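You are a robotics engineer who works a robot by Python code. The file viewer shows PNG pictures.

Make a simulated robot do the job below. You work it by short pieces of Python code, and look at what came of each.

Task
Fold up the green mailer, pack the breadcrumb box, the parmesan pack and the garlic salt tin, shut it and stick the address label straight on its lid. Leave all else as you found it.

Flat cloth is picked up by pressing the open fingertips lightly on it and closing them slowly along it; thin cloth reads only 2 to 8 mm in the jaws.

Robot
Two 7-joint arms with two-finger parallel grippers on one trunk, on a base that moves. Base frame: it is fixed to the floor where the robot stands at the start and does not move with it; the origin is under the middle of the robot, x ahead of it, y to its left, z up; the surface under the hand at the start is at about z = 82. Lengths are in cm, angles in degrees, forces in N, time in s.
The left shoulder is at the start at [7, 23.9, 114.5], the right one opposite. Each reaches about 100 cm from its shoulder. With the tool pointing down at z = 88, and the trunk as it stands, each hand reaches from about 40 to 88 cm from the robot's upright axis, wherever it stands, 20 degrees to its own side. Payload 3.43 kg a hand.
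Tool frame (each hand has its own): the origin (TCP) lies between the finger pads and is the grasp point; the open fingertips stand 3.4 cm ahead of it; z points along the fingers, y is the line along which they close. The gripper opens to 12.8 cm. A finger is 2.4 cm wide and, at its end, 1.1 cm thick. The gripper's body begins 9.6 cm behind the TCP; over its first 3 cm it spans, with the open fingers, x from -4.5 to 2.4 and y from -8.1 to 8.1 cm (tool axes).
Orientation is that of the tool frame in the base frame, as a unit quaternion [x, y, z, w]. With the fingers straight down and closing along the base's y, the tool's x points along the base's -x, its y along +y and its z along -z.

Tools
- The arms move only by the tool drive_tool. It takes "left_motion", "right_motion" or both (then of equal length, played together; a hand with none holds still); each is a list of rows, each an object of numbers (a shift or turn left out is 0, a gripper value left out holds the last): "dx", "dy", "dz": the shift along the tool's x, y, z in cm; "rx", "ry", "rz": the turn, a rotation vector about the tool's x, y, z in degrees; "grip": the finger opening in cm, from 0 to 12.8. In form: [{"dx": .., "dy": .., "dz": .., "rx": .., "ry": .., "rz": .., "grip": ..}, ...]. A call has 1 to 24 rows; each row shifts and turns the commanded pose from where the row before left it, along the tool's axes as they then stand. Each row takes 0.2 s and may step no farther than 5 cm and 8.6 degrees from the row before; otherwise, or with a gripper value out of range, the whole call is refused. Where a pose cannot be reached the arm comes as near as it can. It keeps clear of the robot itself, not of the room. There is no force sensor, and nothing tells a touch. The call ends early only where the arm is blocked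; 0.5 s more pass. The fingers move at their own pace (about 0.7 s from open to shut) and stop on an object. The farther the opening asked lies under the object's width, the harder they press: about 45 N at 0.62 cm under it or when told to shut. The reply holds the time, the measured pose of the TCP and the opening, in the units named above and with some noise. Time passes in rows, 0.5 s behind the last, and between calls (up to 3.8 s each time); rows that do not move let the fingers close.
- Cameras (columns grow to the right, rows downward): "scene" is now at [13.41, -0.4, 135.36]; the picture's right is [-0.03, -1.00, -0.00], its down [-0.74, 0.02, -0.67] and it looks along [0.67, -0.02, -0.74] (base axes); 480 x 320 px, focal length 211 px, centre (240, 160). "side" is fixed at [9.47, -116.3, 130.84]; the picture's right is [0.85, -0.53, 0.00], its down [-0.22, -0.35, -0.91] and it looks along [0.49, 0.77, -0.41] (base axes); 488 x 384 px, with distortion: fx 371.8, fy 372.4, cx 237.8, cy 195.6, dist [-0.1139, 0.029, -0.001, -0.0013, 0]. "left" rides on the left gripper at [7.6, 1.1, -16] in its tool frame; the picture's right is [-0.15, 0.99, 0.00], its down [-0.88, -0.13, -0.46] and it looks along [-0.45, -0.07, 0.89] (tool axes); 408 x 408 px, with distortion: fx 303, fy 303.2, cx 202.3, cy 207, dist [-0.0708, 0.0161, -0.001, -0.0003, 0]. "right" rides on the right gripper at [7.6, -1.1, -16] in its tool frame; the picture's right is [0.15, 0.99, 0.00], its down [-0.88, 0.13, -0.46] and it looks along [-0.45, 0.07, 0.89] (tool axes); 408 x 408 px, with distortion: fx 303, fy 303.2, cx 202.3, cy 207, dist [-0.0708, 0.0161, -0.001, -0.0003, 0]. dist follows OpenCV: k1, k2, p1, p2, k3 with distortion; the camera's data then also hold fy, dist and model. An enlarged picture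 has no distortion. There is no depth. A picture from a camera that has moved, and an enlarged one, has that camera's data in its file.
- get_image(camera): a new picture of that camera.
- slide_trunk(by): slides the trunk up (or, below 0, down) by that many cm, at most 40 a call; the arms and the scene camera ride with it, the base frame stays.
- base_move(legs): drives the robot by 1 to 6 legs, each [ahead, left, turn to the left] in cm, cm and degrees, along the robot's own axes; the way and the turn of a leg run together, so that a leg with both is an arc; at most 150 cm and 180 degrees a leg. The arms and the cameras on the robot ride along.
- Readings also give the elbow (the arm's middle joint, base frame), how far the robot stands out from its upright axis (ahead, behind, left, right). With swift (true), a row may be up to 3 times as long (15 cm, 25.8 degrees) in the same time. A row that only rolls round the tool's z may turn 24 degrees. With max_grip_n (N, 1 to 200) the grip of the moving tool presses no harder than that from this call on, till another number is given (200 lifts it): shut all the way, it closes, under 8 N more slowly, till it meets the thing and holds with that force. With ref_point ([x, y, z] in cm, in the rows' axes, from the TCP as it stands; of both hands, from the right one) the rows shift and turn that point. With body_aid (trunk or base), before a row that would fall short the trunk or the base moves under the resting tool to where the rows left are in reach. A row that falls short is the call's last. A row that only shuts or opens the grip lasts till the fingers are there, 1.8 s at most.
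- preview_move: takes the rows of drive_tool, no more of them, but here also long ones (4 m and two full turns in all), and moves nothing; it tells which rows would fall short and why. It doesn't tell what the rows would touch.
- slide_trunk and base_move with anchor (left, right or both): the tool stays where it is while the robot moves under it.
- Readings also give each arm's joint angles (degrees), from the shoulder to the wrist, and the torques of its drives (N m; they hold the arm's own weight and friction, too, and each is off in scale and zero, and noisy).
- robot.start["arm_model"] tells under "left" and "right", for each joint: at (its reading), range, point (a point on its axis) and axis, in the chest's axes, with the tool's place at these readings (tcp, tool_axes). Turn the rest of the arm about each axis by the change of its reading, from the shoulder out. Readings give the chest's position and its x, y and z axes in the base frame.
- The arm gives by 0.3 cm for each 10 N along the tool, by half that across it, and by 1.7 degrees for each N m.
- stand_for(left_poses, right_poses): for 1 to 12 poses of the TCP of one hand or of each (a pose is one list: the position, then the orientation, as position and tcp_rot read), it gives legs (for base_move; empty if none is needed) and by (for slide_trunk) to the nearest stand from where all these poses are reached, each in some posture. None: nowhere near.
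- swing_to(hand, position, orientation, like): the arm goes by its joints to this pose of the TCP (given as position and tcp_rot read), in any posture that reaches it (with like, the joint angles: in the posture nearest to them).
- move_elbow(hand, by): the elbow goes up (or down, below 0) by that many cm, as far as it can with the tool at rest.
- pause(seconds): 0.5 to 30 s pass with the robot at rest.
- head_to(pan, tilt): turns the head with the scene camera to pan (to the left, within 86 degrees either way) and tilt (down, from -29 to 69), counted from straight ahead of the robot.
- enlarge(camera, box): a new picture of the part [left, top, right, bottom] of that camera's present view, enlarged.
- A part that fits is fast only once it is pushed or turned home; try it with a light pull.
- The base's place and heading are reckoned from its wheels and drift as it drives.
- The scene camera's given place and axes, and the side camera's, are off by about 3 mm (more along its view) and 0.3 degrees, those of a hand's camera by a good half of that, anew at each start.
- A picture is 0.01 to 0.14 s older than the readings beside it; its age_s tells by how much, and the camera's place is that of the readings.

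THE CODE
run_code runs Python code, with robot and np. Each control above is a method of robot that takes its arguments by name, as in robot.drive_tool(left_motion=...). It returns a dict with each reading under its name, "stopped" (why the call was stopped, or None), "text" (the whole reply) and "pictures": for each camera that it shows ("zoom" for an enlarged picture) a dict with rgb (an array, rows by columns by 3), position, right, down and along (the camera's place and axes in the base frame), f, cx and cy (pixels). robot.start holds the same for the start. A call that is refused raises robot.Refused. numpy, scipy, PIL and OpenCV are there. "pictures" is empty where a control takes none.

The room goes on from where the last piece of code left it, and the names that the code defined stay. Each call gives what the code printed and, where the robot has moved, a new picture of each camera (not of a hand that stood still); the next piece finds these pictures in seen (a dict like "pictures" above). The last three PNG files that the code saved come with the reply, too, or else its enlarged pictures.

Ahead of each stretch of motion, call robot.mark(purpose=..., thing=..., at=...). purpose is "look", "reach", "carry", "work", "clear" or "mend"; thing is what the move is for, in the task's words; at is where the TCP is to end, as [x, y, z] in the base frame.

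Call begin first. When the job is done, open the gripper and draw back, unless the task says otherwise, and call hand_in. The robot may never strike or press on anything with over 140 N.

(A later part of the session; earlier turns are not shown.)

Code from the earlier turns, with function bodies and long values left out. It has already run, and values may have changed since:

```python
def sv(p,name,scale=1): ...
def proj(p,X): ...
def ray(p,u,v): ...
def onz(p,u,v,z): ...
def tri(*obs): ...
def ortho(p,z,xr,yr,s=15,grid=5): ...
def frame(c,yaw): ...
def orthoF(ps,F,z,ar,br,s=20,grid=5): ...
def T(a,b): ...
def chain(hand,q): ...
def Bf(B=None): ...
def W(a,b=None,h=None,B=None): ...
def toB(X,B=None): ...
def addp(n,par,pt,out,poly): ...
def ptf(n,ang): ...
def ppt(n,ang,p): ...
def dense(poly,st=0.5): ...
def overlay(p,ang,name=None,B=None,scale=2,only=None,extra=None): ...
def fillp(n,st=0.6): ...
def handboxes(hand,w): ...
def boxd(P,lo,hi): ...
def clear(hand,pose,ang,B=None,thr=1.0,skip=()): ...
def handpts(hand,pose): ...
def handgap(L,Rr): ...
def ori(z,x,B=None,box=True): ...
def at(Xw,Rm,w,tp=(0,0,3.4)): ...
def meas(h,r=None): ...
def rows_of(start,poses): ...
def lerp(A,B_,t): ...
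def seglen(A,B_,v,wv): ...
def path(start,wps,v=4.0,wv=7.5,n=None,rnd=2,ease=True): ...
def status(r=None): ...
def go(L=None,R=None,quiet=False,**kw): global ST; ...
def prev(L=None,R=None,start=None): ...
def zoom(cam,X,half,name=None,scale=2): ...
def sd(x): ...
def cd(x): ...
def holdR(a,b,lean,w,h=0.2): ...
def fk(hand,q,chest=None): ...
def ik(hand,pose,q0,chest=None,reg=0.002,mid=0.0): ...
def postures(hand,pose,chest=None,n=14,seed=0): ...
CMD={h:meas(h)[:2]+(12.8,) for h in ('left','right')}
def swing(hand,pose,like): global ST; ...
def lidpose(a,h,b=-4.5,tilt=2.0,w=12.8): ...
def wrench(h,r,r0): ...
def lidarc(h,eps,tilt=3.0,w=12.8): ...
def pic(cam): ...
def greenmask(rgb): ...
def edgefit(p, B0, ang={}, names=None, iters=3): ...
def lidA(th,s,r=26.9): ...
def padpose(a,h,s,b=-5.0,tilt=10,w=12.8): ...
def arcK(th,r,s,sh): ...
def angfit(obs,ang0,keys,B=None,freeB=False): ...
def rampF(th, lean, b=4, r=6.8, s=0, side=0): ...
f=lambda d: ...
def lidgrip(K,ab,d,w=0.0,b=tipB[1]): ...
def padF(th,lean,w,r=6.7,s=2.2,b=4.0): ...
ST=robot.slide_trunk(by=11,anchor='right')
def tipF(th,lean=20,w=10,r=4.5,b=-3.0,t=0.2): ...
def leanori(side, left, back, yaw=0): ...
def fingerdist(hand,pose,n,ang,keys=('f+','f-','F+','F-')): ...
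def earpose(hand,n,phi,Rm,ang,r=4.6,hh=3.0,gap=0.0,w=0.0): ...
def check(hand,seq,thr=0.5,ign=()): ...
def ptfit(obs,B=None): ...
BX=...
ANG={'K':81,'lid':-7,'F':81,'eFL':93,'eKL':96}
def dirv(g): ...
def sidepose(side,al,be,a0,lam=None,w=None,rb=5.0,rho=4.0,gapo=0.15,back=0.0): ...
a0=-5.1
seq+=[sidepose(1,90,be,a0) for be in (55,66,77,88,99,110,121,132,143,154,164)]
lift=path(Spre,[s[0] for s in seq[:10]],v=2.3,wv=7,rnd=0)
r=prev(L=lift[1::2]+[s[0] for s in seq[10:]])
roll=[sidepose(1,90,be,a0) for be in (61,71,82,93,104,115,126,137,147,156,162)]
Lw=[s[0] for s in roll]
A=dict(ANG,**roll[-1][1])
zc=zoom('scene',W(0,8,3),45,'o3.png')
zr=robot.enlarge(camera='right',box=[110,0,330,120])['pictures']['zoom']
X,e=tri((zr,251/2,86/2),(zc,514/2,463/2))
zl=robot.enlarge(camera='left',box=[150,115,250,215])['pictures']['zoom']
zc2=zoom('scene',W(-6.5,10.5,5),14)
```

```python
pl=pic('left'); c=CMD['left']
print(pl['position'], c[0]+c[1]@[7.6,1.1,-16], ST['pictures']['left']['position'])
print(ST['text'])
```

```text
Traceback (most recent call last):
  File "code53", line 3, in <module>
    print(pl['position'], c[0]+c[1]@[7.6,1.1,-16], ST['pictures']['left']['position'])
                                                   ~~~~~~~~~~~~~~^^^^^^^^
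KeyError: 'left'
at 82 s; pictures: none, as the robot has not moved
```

```python
print(pl['position'], c[0]+c[1]@[7.6,1.1,-16], seen['left']['position'] if 'left' in seen else None)
print(ST['text'])
```

```text
[ 28.55  15.79 105.5 ] [ 28.54  16.03 104.89] [ 28.55  15.79 105.5 ]
time_s: 82.5
left_position: [36.3, 15.76, 89.53]
left_tcp_rot: [-0.083, 0.997, -0.004, 0.002]
left_grip_width: 2.4
left_joint angles: [44.7, 40.5, -89.3, 125.4, 44.9, -86.3, 95.5]
left_joint torques: [14.0, 9.38, 5.66, 3.4, -0.48, -0.36, 0.48]
left_elbow: [31.35, 49.24, 117.46]
right_position: [44.87, -4.89, 85.31]
right_tcp_rot: [0.574, 0.686, 0.287, -0.343]
right_grip_width: 8.03
right_joint angles: [30.5, 36.1, -68.1, 90.0, -82.1, 47.6, -77.8]
right_joint torques: [8.77, 11.65, 0.18, -1.48, -2.84, 0.5, -0.14]
right_elbow: [26.62, -46.9, 111.32]
left joints allow a turn about the tool's z of: [300.0, -120.0]
trunk travel left (down, up): [-90.0, 4.0]
robot x, y, heading: [0.22, 0.11, 0.1]
stands out: [54.0, 29.9, 56.1, 55.2]
chest position: [0.05, -0.02, 141.9]
chest axes: [[1.0, -0.0001, -0.0007], [0.0001, 1.0, 0.0002], [0.0007, -0.0002, 1.0]]
head pan, tilt: [-1.5, 47.8]
at 82 s; pictures: none, as the robot has not moved
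```

```python
RV0=ori([0,0,-1],[-1,0,0])
Pn=at(W(a0,11.1,3.9),RV0,0.0)
robot.mark(purpose='work',thing='green mailer',at=[float(x) for x in Pn[0]])
go(L=[at(W(a0,10.75,3.95),RV0,2.3),at(W(a0,10.9,3.95),RV0,0.0),Pn,Pn,Pn,Pn,Pn,Pn],max_grip_n=30)
print(ST['left_joint torques'])
zr=robot.enlarge(camera='right',box=[130,0,310,70])['pictures']['zoom']; sv(zr,'o3.png',2)
zl=robot.enlarge(camera='left',box=[150,115,250,215])['pictures']['zoom']
sv({'rgb':np.clip(zl['rgb'].astype(float)*2.0,0,255)},'o1.png',2)
zc2=zoom('scene',W(-5,9.5,4),16); sv({'rgb':np.clip(zc2['rgb'].astype(float)*1.6,0,255)},'o2.png',2)
```

```text
left tcp [36.07 16.43 89.34] tipB [-5.17 11.05  3.94] err [-0.09 -0.07  0.04] rot [ 0.27 -0.44  0.28] w 0.8 q [44.4, 40.9, -89.3, 125.7, 44.4, -86.9, 95.5]
right tcp [44.81 -4.84 85.29] tipB [-0.03 -8.64  1.24] err [0.15 0.18 0.85] rot [0.93 0.15 0.02] w 8.03 q [30.6, 36.2, -68.1, 90.2, -82.3, 47.5, -77.6]
chest [0.31, 0.06, 141.91] stopped None
[18.66, 6.85, 8.64, 7.95, -0.22, 0.97, 0.43]
at 85 s; pictures: scene, left, side, o3.png, o1.png, o2.png
```

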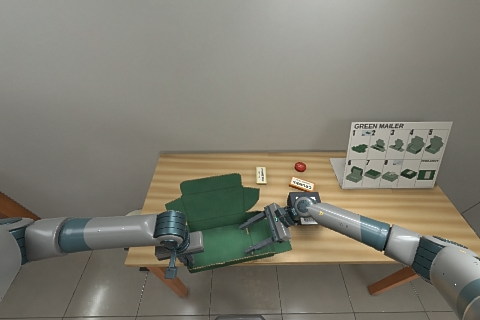

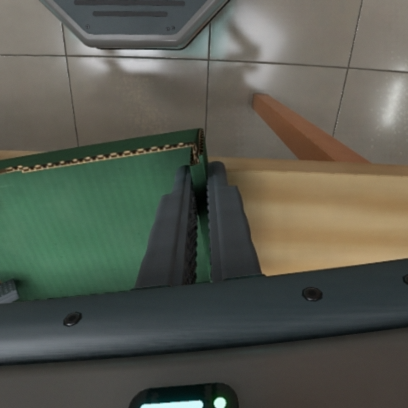

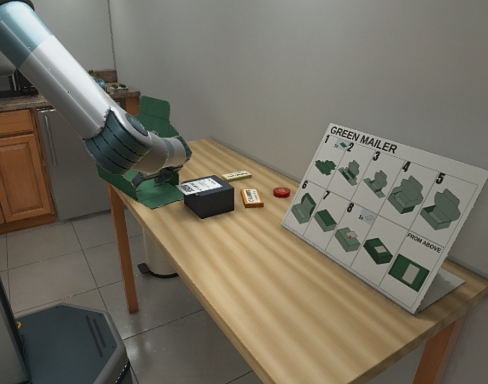

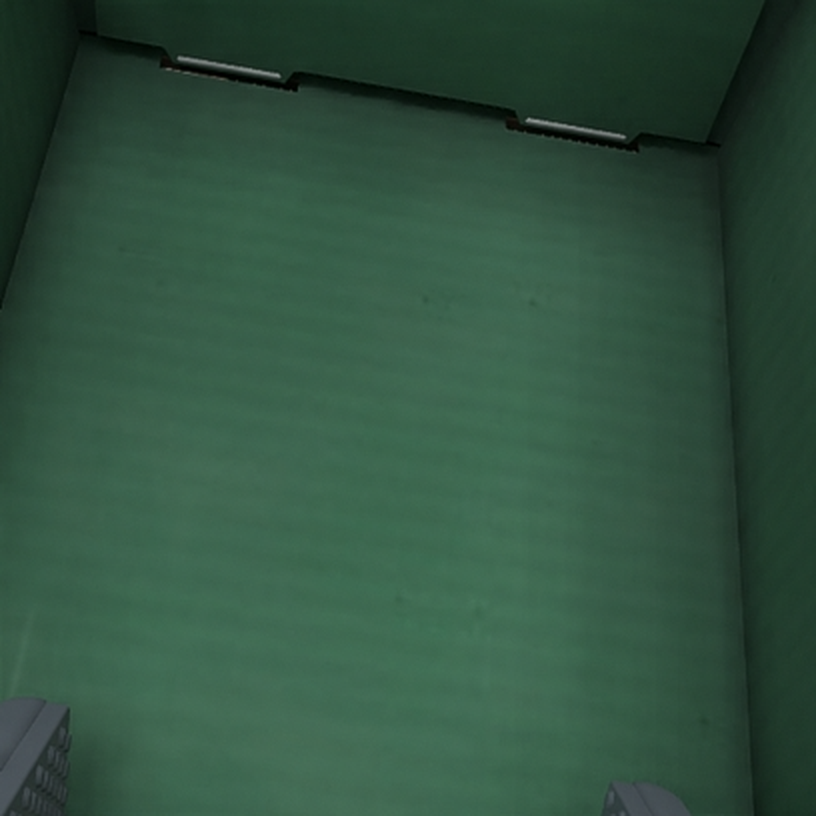

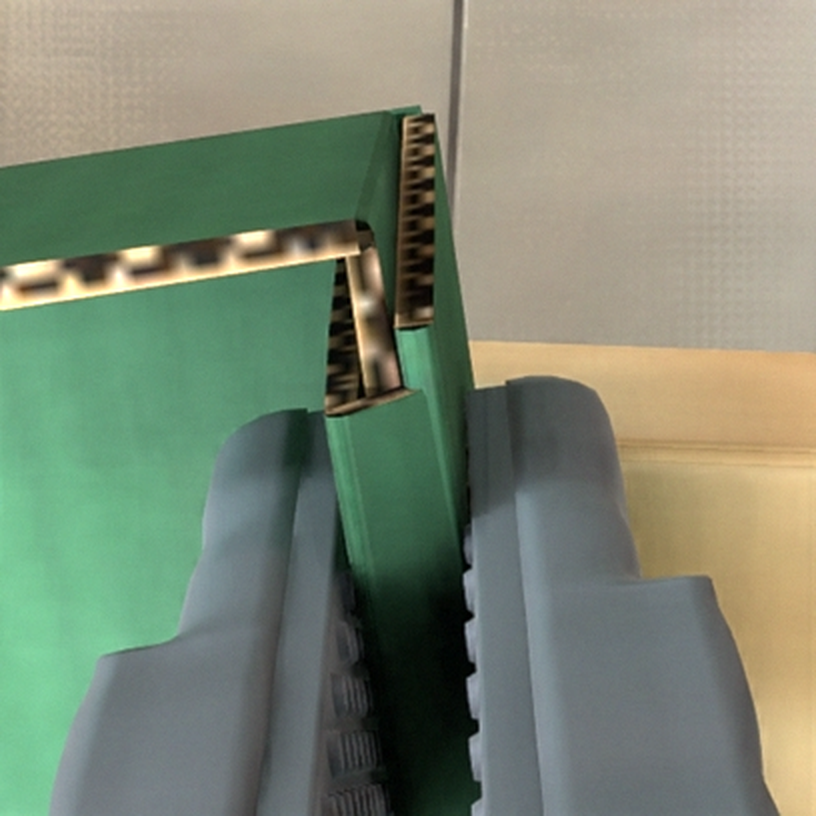

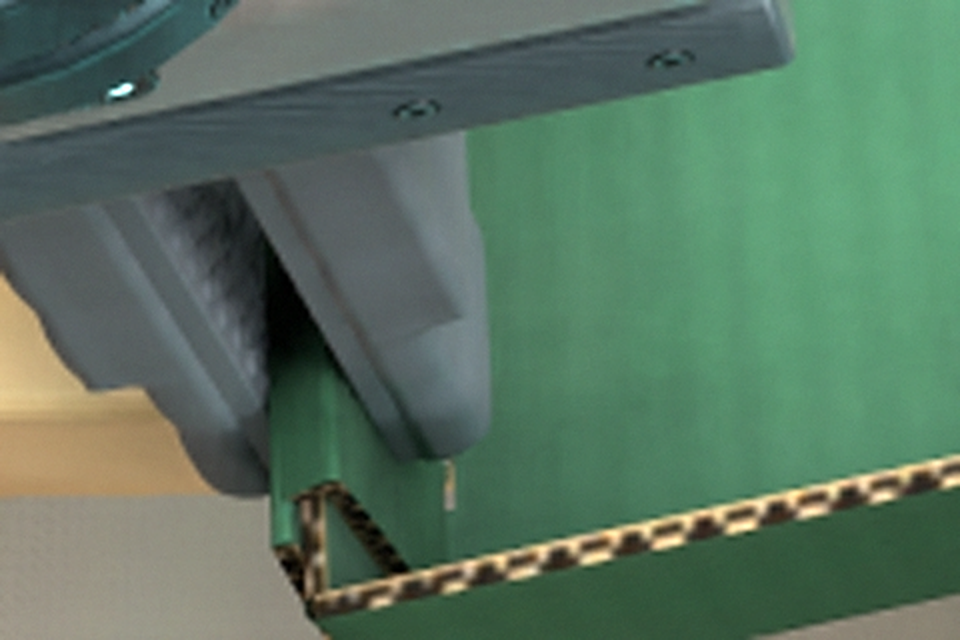

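```python
def bright(z,name,g=1.8,s=2): sv({'rgb':np.clip(z['rgb'].astype(float)*g,0,255)},name,s)
z1_=robot.enlarge(camera='right',box=[145,0,213,40])['pictures']['zoom']; bright(z1_,'o1.png')
z2_=robot.enlarge(camera='right',box=[230,5,298,45])['pictures']['zoom']; bright(z2_,'o2.png')
```

```text
at 85 s; pictures: o1.png, o2.png
```

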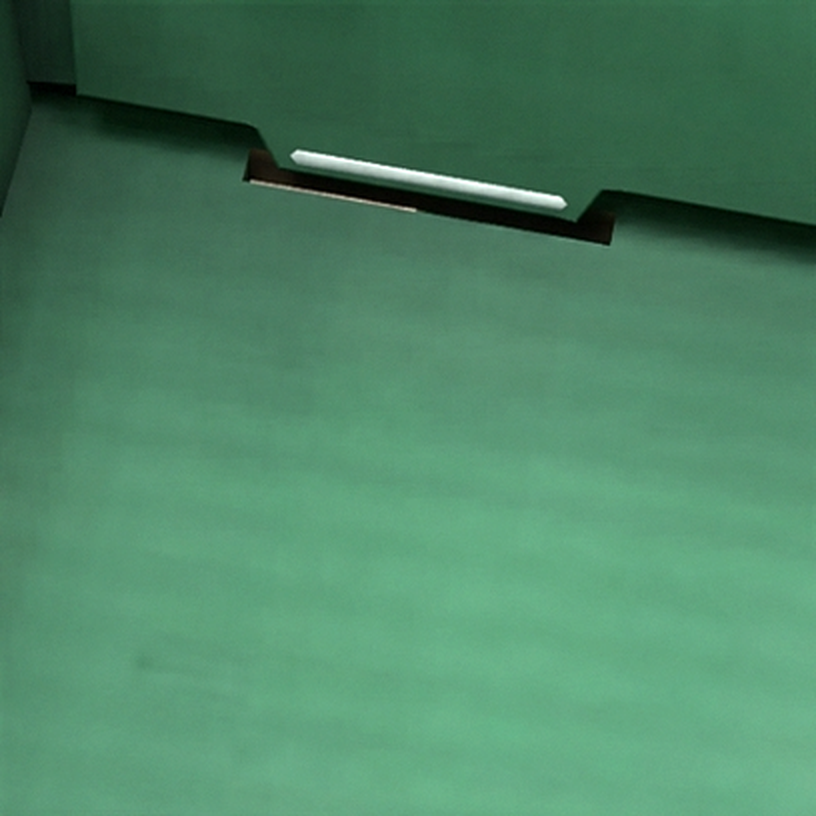

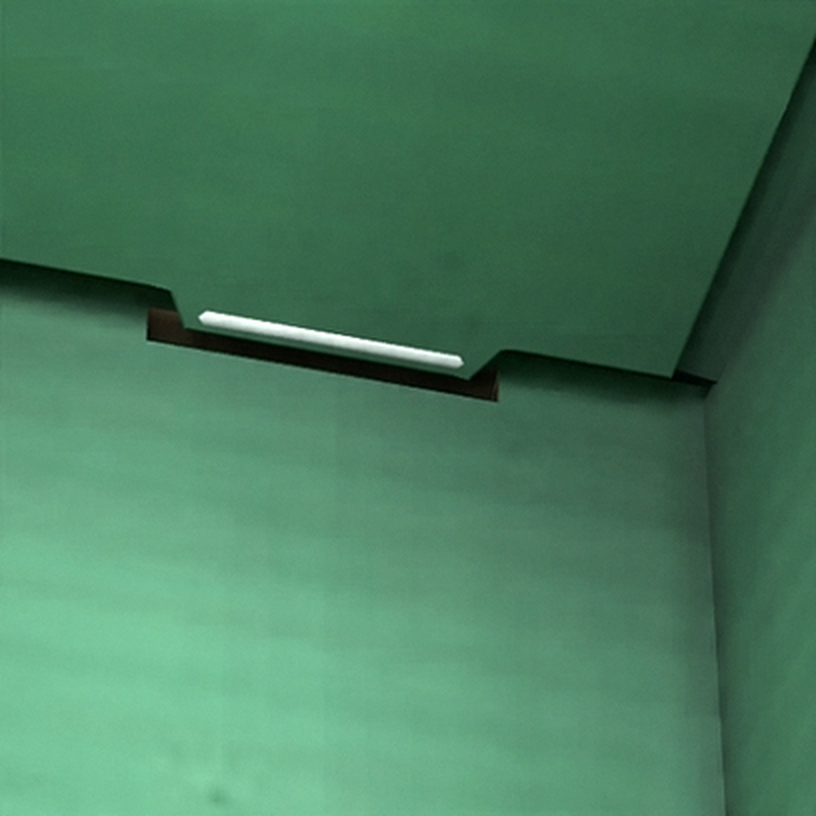

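```python
Pd=at(W(a0,11.05,2.7),RV0,0.0)
robot.mark(purpose='work',thing='green mailer',at=[float(x) for x in Pd[0]])
go(L=[Pn,at(W(a0,11.05,3.5),RV0,0),at(W(a0,11.05,3.0),RV0,0),Pd],max_grip_n=8); print(ST['left_joint torques'])
z1_=robot.enlarge(camera='right',box=[145,0,213,40])['pictures']['zoom']; bright(z1_,'o1.png')
z2_=robot.enlarge(camera='right',box=[230,5,298,45])['pictures']['zoom']; bright(z2_,'o2.png')
zl=robot.enlarge(camera='left',box=[150,115,250,215])['pictures']['zoom']; bright(zl,'o3.png')
```

```text
left tcp [36.25 16.47 88.4 ] tipB [-5.   11.06  3.  ] err [0.08 0.01 0.3 ] rot [ 0.14 -0.33  0.28] w 0.88 q [43.6, 40.7, -89.5, 124.2, 43.7, -85.7, 94.7]
right tcp [44.78 -4.81 85.29] tipB [-0.06 -8.61  1.24] err [0.12 0.21 0.85] rot [0.93 0.15 0.02] w 8.03 q [30.5, 36.1, -68.1, 90.1, -82.2, 47.5, -77.7]
chest [0.11, 0.08, 141.92] stopped None
[17.01, 6.52, 8.41, 6.19, -0.67, 1.09, 0.42]
at 87 s; pictures: scene, left, side, o1.png, o2.png, o3.png
```

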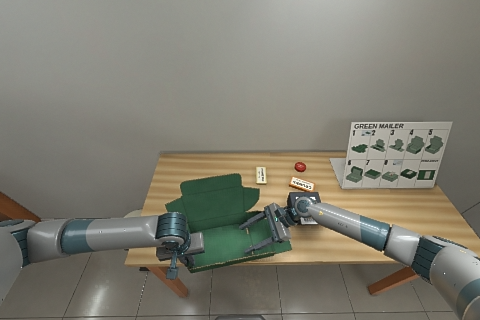

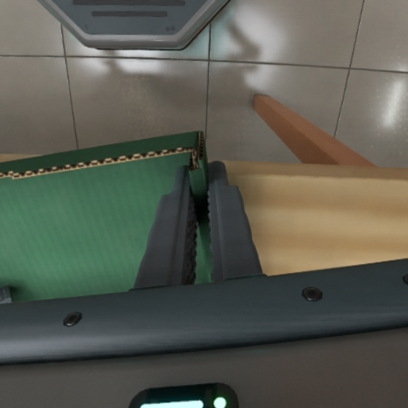

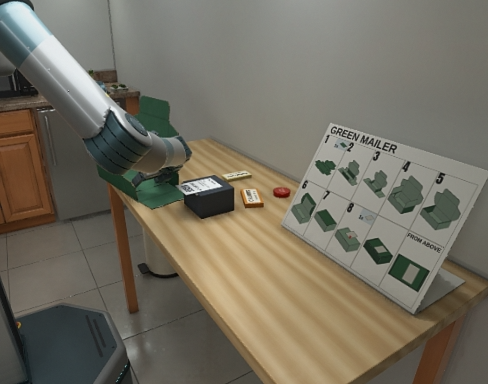

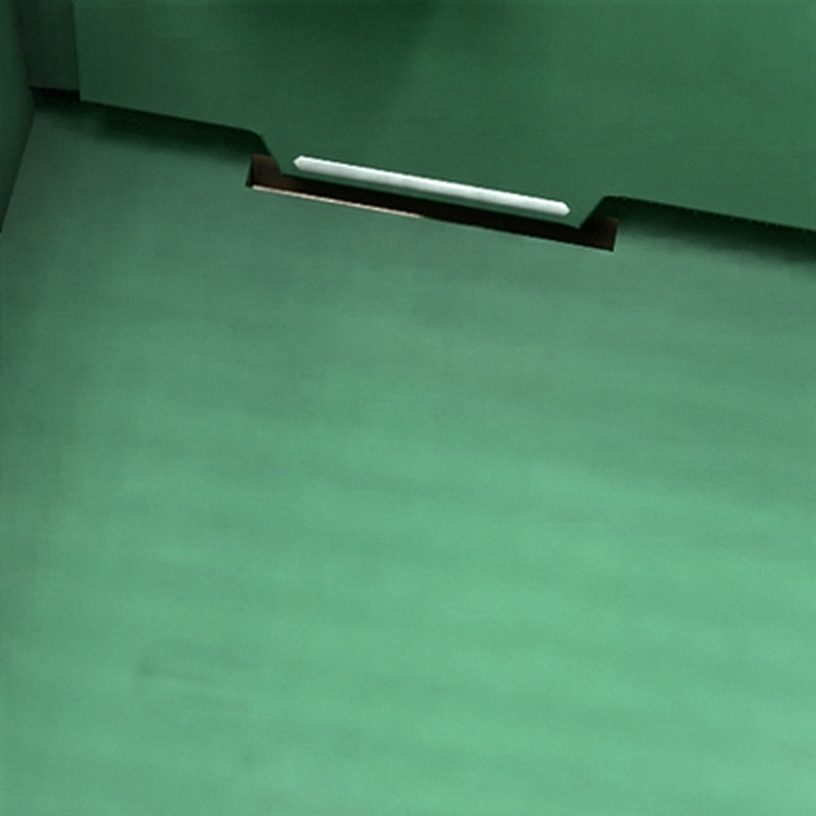

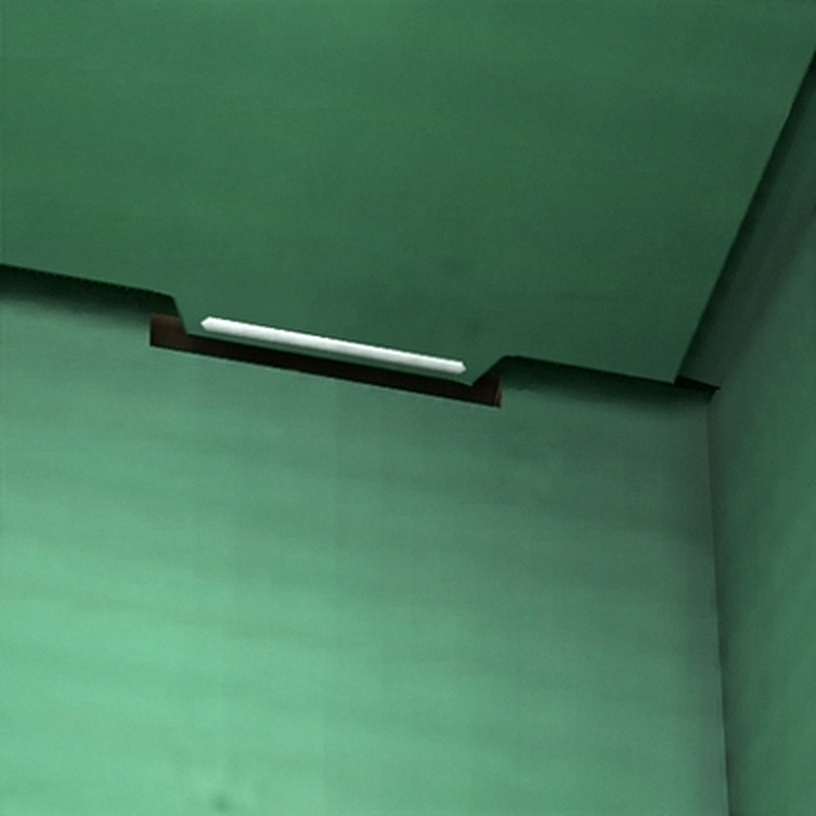

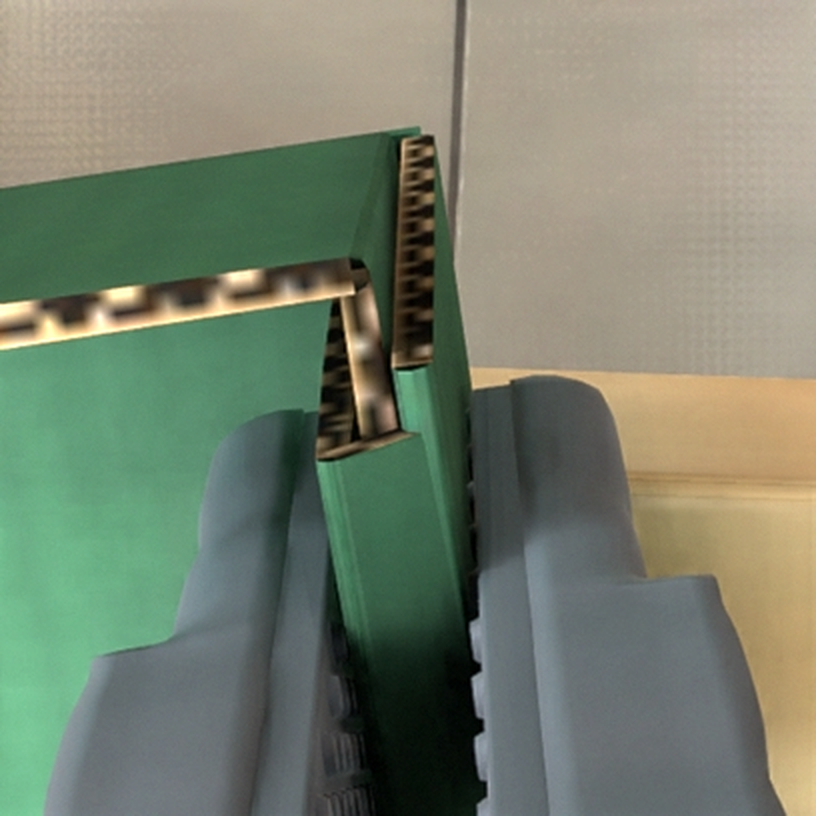

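```python
Po=at(W(a0,11.05,3.0),RV0,3.0)
robot.mark(purpose='work',thing='green mailer',at=[float(x) for x in Po[0]])
go(L=[Po,Po],max_grip_n=200)
z1_=robot.enlarge(camera='right',box=[145,0,213,40])['pictures']['zoom']; bright(z1_,'o1.png')
zl=robot.enlarge(camera='left',box=[150,115,250,215])['pictures']['zoom']; bright(zl,'o3.png')
```

```text
left tcp [36.2  16.2  88.21] tipB [-5.09 10.76  2.81] err [ 0.03 -0.26 -0.19] rot [-0.43 -0.38  0.28] w 3.0 q [43.3, 40.7, -89.3, 124.2, 43.5, -85.2, 94.7]
right tcp [45.   -5.01 85.29] tipB [ 0.13 -8.84  1.24] err [0.34 0.01 0.85] rot [ 1.01  0.15 -0.16] w 8.03 q [30.5, 36.2, -68.1, 90.2, -82.2, 47.5, -77.7]
chest [0.24, 0.01, 142.0] stopped None
at 88 s; pictures: scene, left, side, o1.png, o3.png
```

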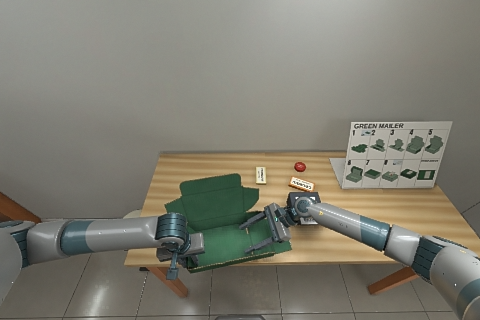

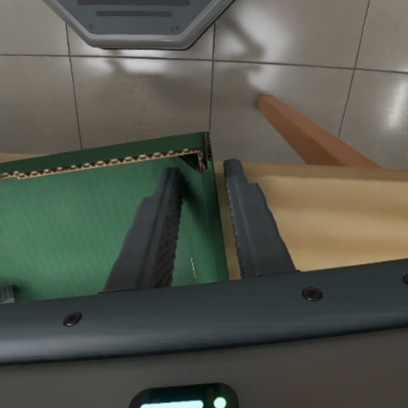

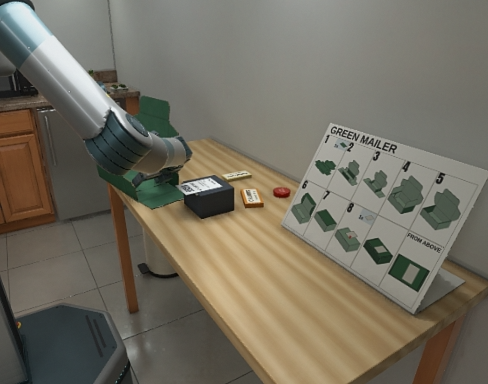

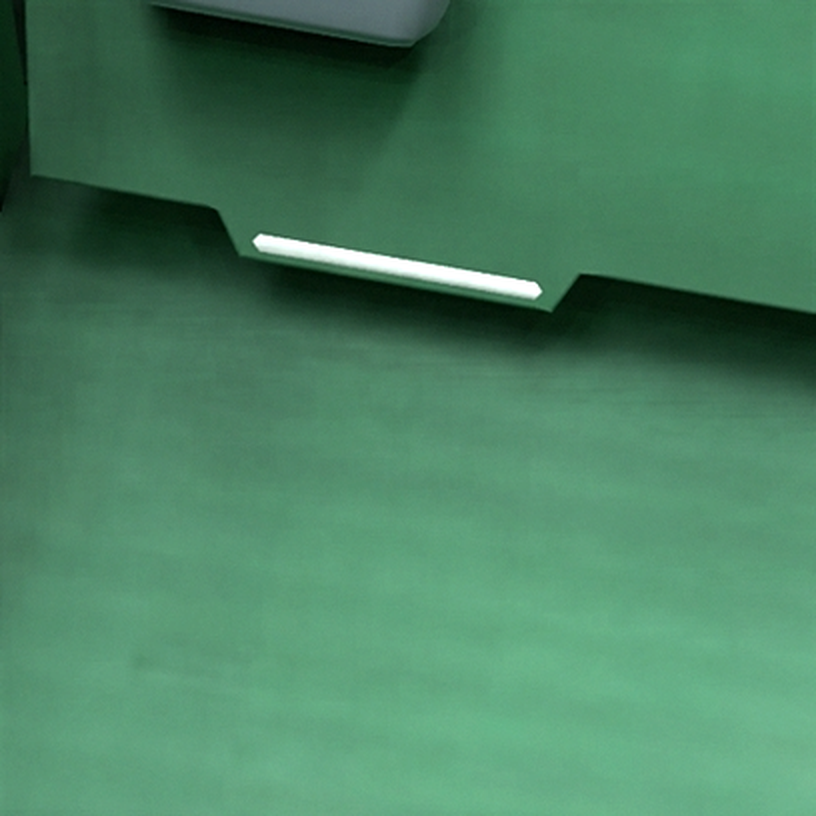

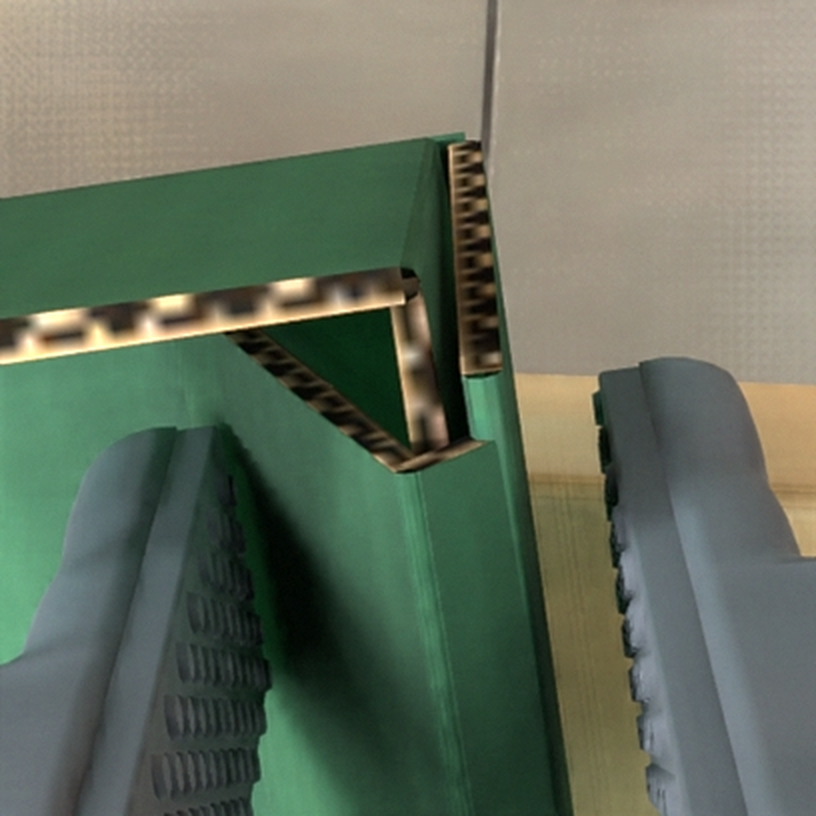

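```python
Bold=dict(BX); Bnew=dict(x=43.3,y=11.5,yaw=-8.0)
def moved(p,B0,B1):
    c0,R0=Bf(B0); c1,R1=Bf(B1); D=R1@R0.T; return (c1+D@(p[0]-c0),D@p[1],p[2])
Pg=at(W(a0,11.05,3.0),RV0,0.0)
Pg2=moved(Pg,Bold,Bnew)
BX=dict(Bnew)
ANG={'K':83,'lid':-7,'F':82,'eFL':90,'eKL':90,'oL':90,'sL':75,'iL':105}
phis=[12,30,50,70,90,110,127,141,151]
EF=[earpose('right','eFR',0,leanori(-1,30,2,0),ANG,gap=1.0,r=4.0)]+[earpose('right','eFR',f,leanori(-1,np.interp(f,[0,90,151],[30,28,24]),np.interp(f,[0,90],[2,0]),0),ANG,r=np.interp(f,[0,90],[4.0,4.6])) for f in phis]
A2=dict(ANG,eFR=93)
EK=[earpose('right','eKR',0,leanori(-1,40,0),A2,gap=1.0,r=4.3)]+[earpose('right','eKR',f,leanori(-1,np.interp(f,[0,50,151],[40,38,26]),np.interp(f,[0,50,151],[0,0,6])),A2,r=np.interp(f,[0,90],[4.3,4.6])) for f in phis]
DISP=([46.5,-33.8,82],[61.3,-21.5,89.7])
print('disp',[round(float(boxd(handpts('right',p),*DISP).min()),1) for p,a in EF+EK])
check('right',EK,ign=('eKR',),thr=0.8)
rs=[sidepose(-1,al,be,a0,55,6.6) for al,be in ((0,0),(23,17),(59,35))]+[sidepose(-1,90,be,a0) for be in (55,88,121,154)]
print('table',[round(float(boxd(handpts('right',s[0]),[36.2,-100,74],[92,39.9,82]).min()),1) for s in rs],'disp',[round(float(boxd(handpts('right',s[0]),*DISP).min()),1) for s in rs],'gap',[round(handgap(Pg2,s[0])[0],1) for s in rs])
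c=CMD['right']; R1=(c[0]+[0,-4,9],c[1],0)
keys=[R1,(EF[0][0][0]+[0,0,6],EF[0][0][1],0),EF[0][0],EF[5][0],EF[-1][0],EK[0][0],EK[5][0],EK[-1][0],at(W(0,-11.3,1.5),leanori(-1,0,15),2)]+[s[0] for s in rs]
r=prev(L=[Pg]+[Pg2]*(len(keys)-1),R=keys)
BX=dict(Bold)
```

```text
disp [15.3, 13.3, 12.0, 10.7, 10.2, 10.7, 11.8, 13.1, 14.4, 15.3, 2.2, 2.3, 2.6, 3.4, 5.1, 7.2, 9.0, 10.6, 12.0, 12.8]
0 [ 10.52 -15.6    3.  ] 0.0 []
1 [  8.45 -15.87   3.  ] 0.0 []
2 [  7.04 -15.93   3.  ] 0.0 []
3 [  5.4  -15.34   3.  ] 0.0 []
4 [  4.06 -14.15   3.  ] 0.0 []
5 [  3.25 -12.4    3.  ] 0.0 []
6 [  3.05 -11.04   3.  ] 0.0 []
7 [ 3.22 -9.8   3.  ] 0.0 []
8 [ 3.69 -8.75  3.  ] 0.0 []
9 [ 4.21 -8.06  3.  ] 0.0 []
table [-0.9, 0.5, 4.5, 3.2, 3.5, 3.8, 3.8] disp [8.5, 8.9, 8.7, 9.6, 13.0, 16.5, 19.4] gap [33.4, 28.4, 19.8, 12.9, 13.0, 11.4, 8.0]
every row is in reach
at 88 s; pictures: scene, side
```

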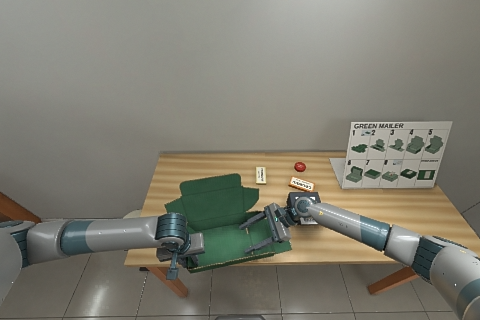

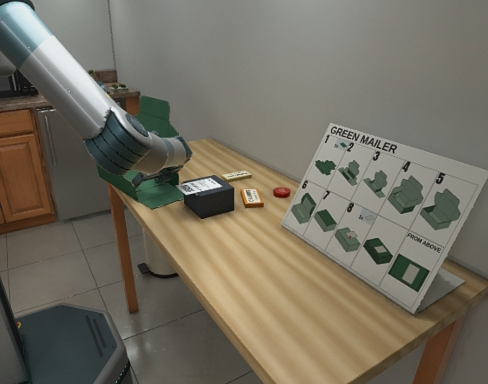

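```python
Bnew=dict(x=42.8,y=11.5,yaw=-10.0)
Pg=at(W(a0,11.05,3.0),RV0,0.3)
def blerp(B0,B1,t): return {k:B0[k]+(B1[k]-B0[k])*t for k in B0}
BX=dict(Bnew)
EF=[earpose('right','eFR',0,leanori(-1,30,2,0),ANG,gap=1.2,r=4.0)]+[earpose('right','eFR',f,leanori(-1,np.interp(f,[0,90,151],[30,28,24]),np.interp(f,[0,90],[2,0]),0),ANG,r=np.interp(f,[0,90],[4.0,4.6])) for f in phis]
BX=dict(Bold)
c=CMD['right']; Eup=(EF[0][0][0]+[-0.3,0,6.5],EF[0][0][1],0)
R1=lerp((c[0]+[0,-1.5,9.5],c[1],0),Eup,0.12)
Rw=[c,c,c]+path(c,[(c[0]+[0,-1,5],c[1],8),R1,Eup],v=3.5,wv=7.8)
Rw=[(p[0],p[1],8.0 if i<5 else 0.0) for i,p in enumerate(Rw)]
n=len(Rw); ts=np.clip((np.arange(n)-7)/(n-8),0,1); ts=ts*ts*(3-2*ts)
Bs=[blerp(Bold,Bnew,t) for t in ts]; Lw=[moved(Pg,Bold,B) for B in Bs]
for i in range(3,n): print(i,toB(Rw[i][0]+3.4*Rw[i][1][:,2],Bs[i]),clear('right',Rw[i],ANG,B=Bs[i],thr=0.9),round(float(boxd(handpts('right',Rw[i]),*DISP).min()),1))
r=prev(L=Lw,R=Rw)
if 'every row' in r['text'] and not any(clear('right',Rw[i],ANG,B=Bs[i],thr=0.5) for i in range(5,n)):
    robot.mark(purpose='carry',thing='green mailer',at=[float(x) for x in Lw[-1][0]])
    go(L=Lw,R=Rw); BX=dict(Bnew)
    zc=zoom('scene',W(0,-4,3),62); overlay(zc,ANG,'o1.png'); overlay(pic('right'),ANG,'o2.png')
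```

```text
3 [-0.27 -9.16  2.01] [('base', 'f+', 0.87), ('base', 'f-', 0.88)] 2.7
4 [-0.6  -9.69  5.32] [] 5.1
5 [-1.74 -9.75  8.21] [] 7.8
6 [-3.21 -9.4   8.99] [] 9.3
7 [-4.65 -9.02  9.36] [] 10.6
8 [-5.97 -8.91  9.42] [] 11.8
9 [-7.09 -9.37  9.49] [] 13.1
10 [ -8.01 -10.28   9.49] [] 14.2
11 [ -8.74 -11.49   9.47] [] 15.2
12 [ -9.33 -12.83   9.46] [] 16.3
13 [ -9.9  -14.06   9.46] [] 17.5
14 [-10.64 -14.99   9.48] [] 18.8
15 [-11.08 -15.35   9.5 ] [] 19.5
every row is in reach
left tcp [39.69 23.18 88.42] tipB [-0.54 17.14  3.02] err [-0.01 -0.09  0.02] rot [ 0.23 -0.02  0.02] w 0.81 q [49.6, 48.8, -92.9, 121.3, 48.9, -77.0, 68.2]
right tcp [28.83 -3.21 94.43] tipB [-14.85  -5.59   9.49] err [ 0.    0.14 -0.01] rot [0.31 0.17 0.18] w 0.01 q [32.9, 39.5, -87.6, 138.8, -154.2, 69.7, -75.0]
chest [0.35, 0.04, 141.81] stopped None
at 93 s; pictures: scene, right, left, side, o1.png, o2.png
```

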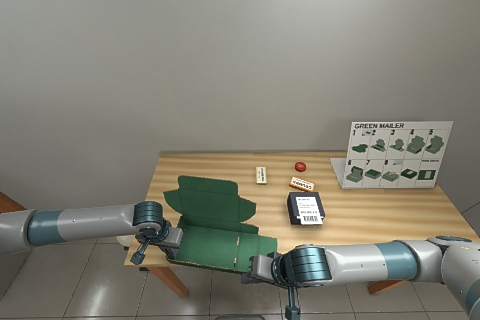

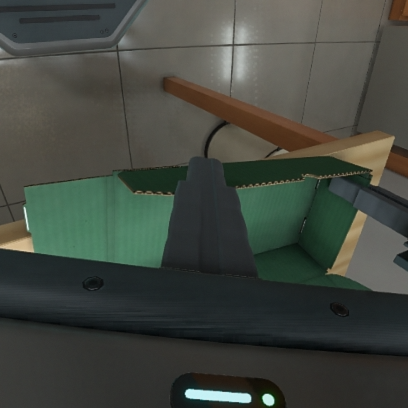

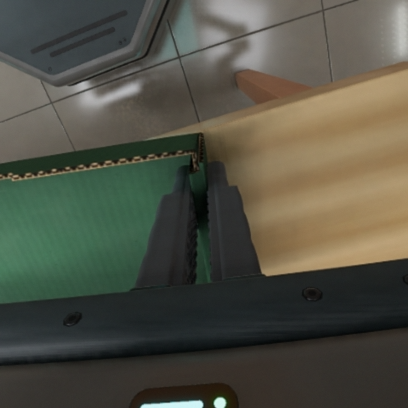

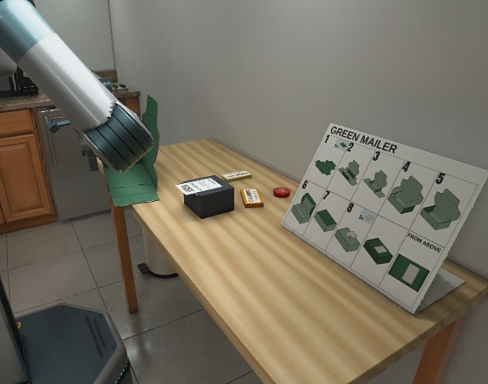

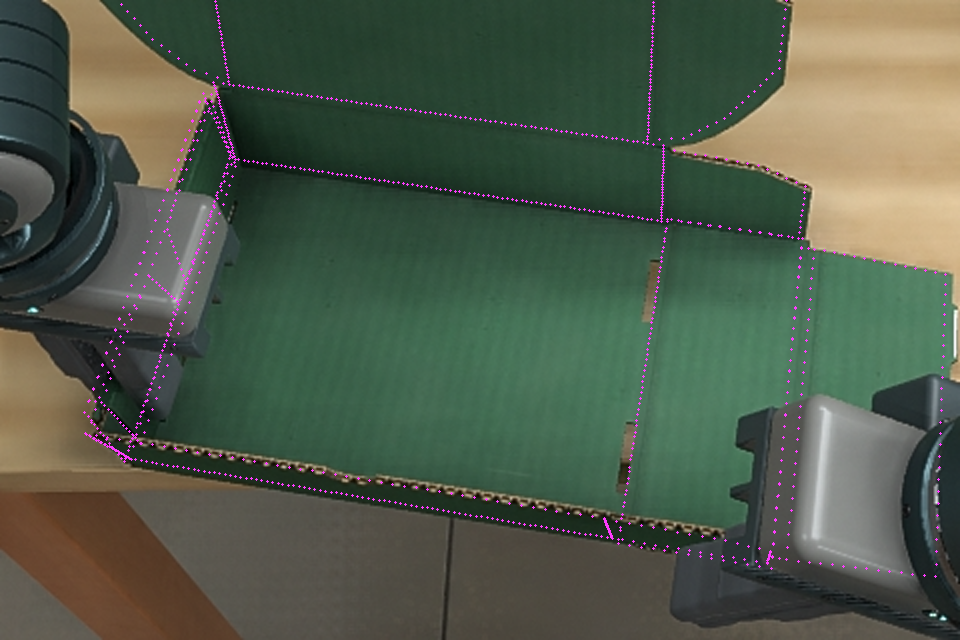

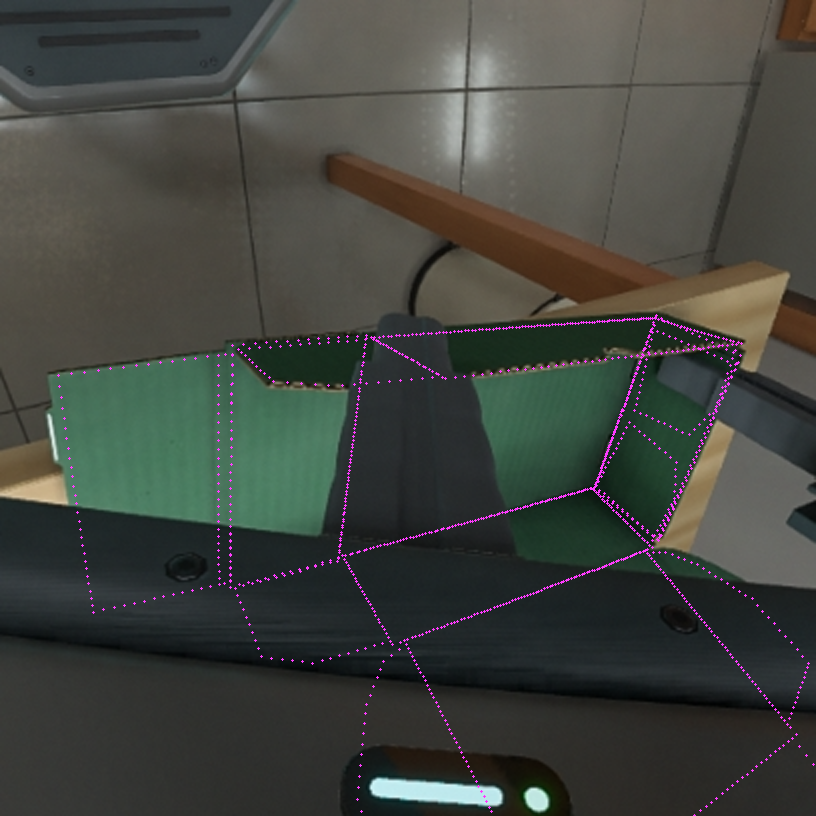

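```python
BX=ptfit([(zc,(3.9,-10.93,.3),(652/2,291/2)),(zc,(-3.9,-10.93,.3),(628/2,453/2)),(zc,(6.85,-25.75,.3),(952/2,274/2)),(zc,(7.6,-18.5,.3),(810/2,241/2)),(zc,(-7.6,11.7,.0),(131/2,466/2)),(zc,(7.3,10.8,.3),(240/2,160/2))])
EF=[earpose('right','eFR',0,leanori(-1,30,2,0),ANG,gap=1.1,r=4.0)]+[earpose('right','eFR',f,leanori(-1,np.interp(f,[0,90,151],[30,28,24]),np.interp(f,[0,90],[2,0]),0),ANG,r=np.interp(f,[0,90],[4.0,4.6])) for f in phis]
A2=dict(ANG,eFR=93)
EK=[earpose('right','eKR',0,leanori(-1,40,0),A2,gap=1.0,r=4.3)]+[earpose('right','eKR',f,leanori(-1,np.interp(f,[0,50,151],[40,38,26]),np.interp(f,[0,50,151],[0,0,6])),A2,r=np.interp(f,[0,90],[4.3,4.6])) for f in phis]
E0=EF[0][0]; Ee=EF[-1][0]
down=path(CMD['right'],[E0],v=3.0)
push=path(E0,[e[0] for e in EF[1:]],v=1.9,wv=7,rnd=0)
out=[Ee,at(W(-2.4,-10.0,3.3),leanori(-1,26,0),0),at(W(-1.2,-13.0,3.8),leanori(-1,30,0),0),at(W(0.8,-15.8,4.8),leanori(-1,34,0),0)]
R40=leanori(-1,40,0)
app=path(out[-1],[at(W(4.5,-18.5,7.6),leanori(-1,38,0),0),at(W(9,-18.6,8.2),R40,0),at(W(11.4,-17.8,6.5),R40,0),EK[0][0]],v=3.3,ease=False)
push2=path(EK[0][0],[e[0] for e in EK[1:]],v=1.9,wv=7,rnd=0); Ee2=EK[-1][0]
out2=[Ee2,at(W(2.6,-10.0,3.3),leanori(-1,26,6),0),at(W(1.3,-13.2,4.2),leanori(-1,24,7),0),at(W(0.8,-14.0,6.5),leanori(-1,19,9),0),at(W(0.4,-13.2,8.8),leanori(-1,13,11),0)]
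check('right',[(p,A2) for p in app],thr=0.7)
print([round(float(boxd(handpts('right',p),*DISP).min()),1) for p in app])
print(len(down+push+out),len(app+push2+out2))
r=prev(R=(down+push+out+app+push2+out2)[1::2])
if 'every row' in r['text'] and not any(clear('right',p,A2,thr=0.4) for p in app):
    robot.mark(purpose='work',thing='green mailer',at=[float(x) for x in Ee[0]])
    go(R=down+push+out,quiet=True)
    robot.mark(purpose='work',thing='green mailer',at=[float(x) for x in Ee2[0]])
    go(R=app+push2+out2)
    ANG.update(eFR=93,eKR=93)
    overlay(pic('right'),ANG,'o2.png'); zc=zoom('scene',W(0,-4,3),62); overlay(zc,ANG,'o3.png')
```

```text
[42.66 11.18 -9.83] res [-0.11 -0.11 -0.18  0.11  0.05 -0.03 -0.05 -0.14 -0.09 -0.01  0.43  0.23]
0 [  2.69 -17.17   6.22] 0.0 []
1 [  4.87 -18.27   7.44] 0.0 []
2 [  7.52 -18.56   7.98] 0.0 []
3 [ 10.13 -18.22   7.4 ] 0.0 []
4 [ 11.04 -17.03   5.29] 0.0 []
5 [ 10.52 -15.6    3.  ] 0.0 []
[5.6, 5.8, 6.0, 5.3, 3.2, 1.6]
17 20
every row is in reach
left tcp [39.45 23.14 88.33] tipB [-5.21 11.23  2.93] err [-0.25 -0.13 -0.07] rot [-0.11  0.01 -0.1 ] w 0.81 q [49.3, 49.0, -93.0, 121.3, 48.6, -76.5, 68.0]
right tcp [40.32 -2.77 94.05] tipB [  0.71 -13.38   8.8 ] err [ 0.27 -0.24 -0.  ] rot [ 0.18 -0.12  0.03] w 0.01 q [46.0, 27.9, -88.2, 126.8, -146.8, 87.4, -74.2]
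chest [0.46, 0.08, 141.99] stopped None
at 101 s; pictures: scene, right, side, o2.png, o3.png
```

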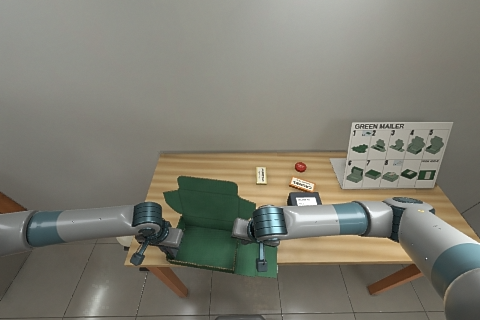

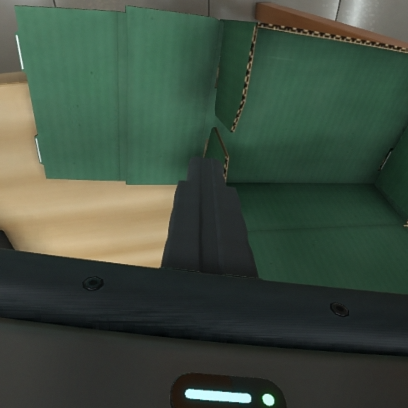

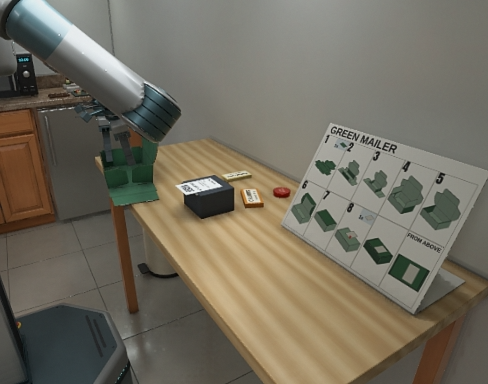

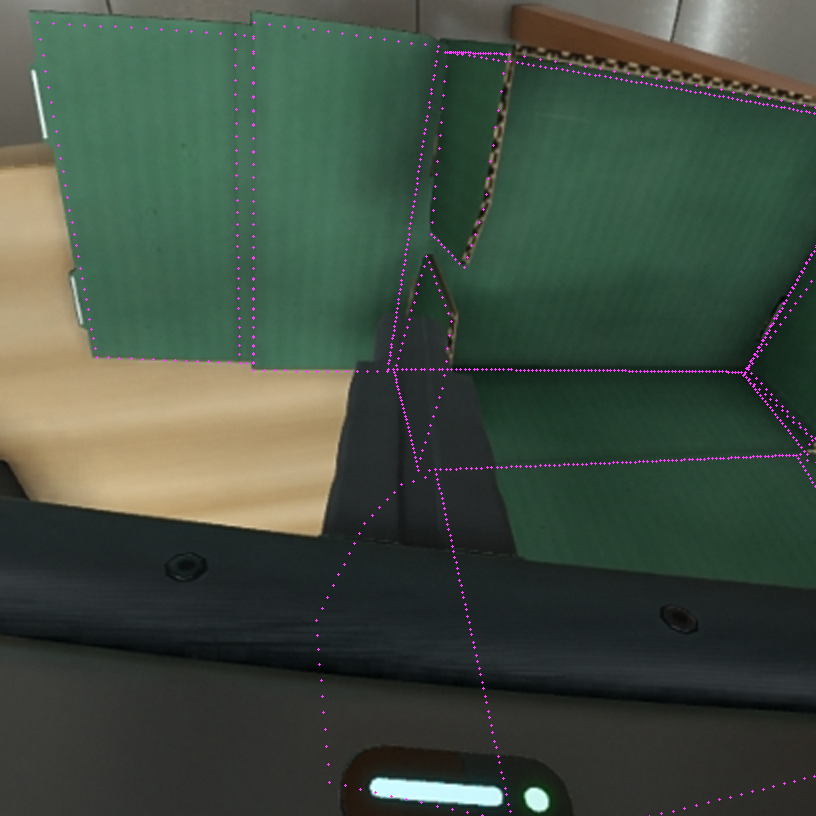

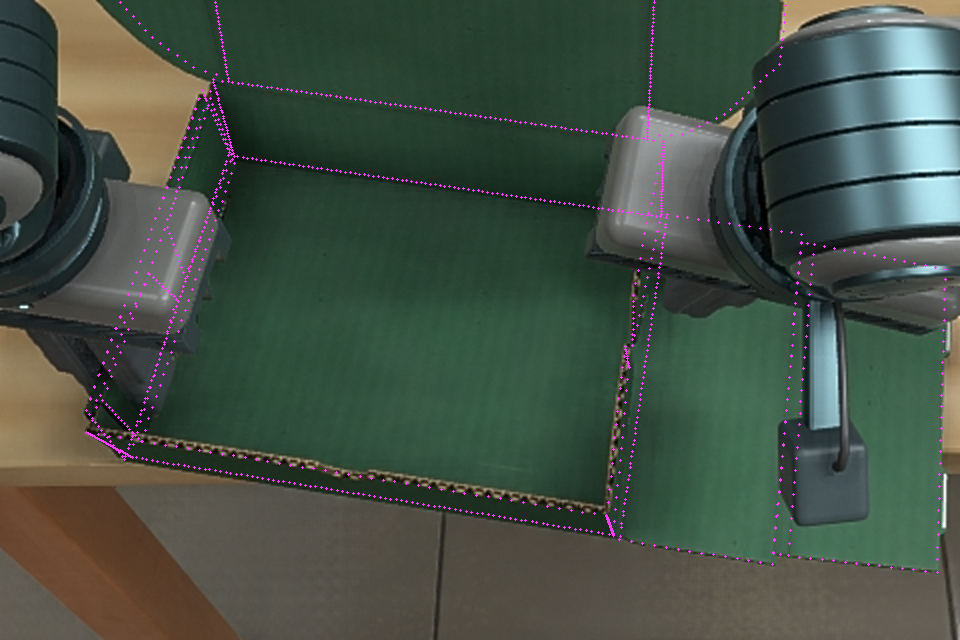

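```python
RC=leanori(-1,0,18)
def clampP(h,w,b=-11.05): return at(W(0.45,b,h),RC,w)
Rw=path(CMD['right'],[clampP(8.6,3.0,-11.3),clampP(2.8,3.0)],v=2.8,wv=7)
Rw=[(p[0],p[1],3.0) for p in Rw]
check('right',[(p,ANG) for p in Rw],thr=0.5); print(handgap(CMD['left'],Rw[-1]))
r=prev(R=Rw)
if 'every row' in r['text']:
    robot.mark(purpose='reach',thing='green mailer',at=[float(x) for x in Rw[-1][0]])
    go(R=Rw+[clampP(2.8,0.0)],max_grip_n=9)
    zr=robot.enlarge(camera='right',box=[130,40,290,200])['pictures']['zoom']; bright(zr,'o1.png',1.6)
    z=zoom('side',W(0,-11,4),22,'o2.png')
```

```text
0 [  0.41 -12.78   8.74] 3.0 []
1 [  0.43 -11.95   8.51] 3.0 []
2 [  0.45 -11.27   6.69] 3.0 []
3 [  0.45 -11.11   4.1 ] 3.0 []
4 [  0.45 -11.05   2.8 ] 3.0 []
(8.844648054777291, 'body')
every row is in reach
left tcp [39.46 23.18 88.32] tipB [-5.21 11.27  2.92] err [-0.24 -0.09 -0.08] rot [-0.1   0.12  0.02] w 0.81 q [49.4, 49.0, -93.0, 121.3, 48.7, -76.5, 68.1]
right tcp [40.26  0.35 87.94] tipB [  0.52 -11.09   2.7 ] err [ 0.08 -0.04 -0.09] rot [-0.29  0.23  0.02] w 0.2 q [50.4, 14.3, -102.7, 113.4, -150.4, 94.7, -65.7]
chest [0.47, 0.11, 141.98] stopped None
at 105 s; pictures: scene, right, side, o1.png, o2.png
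```

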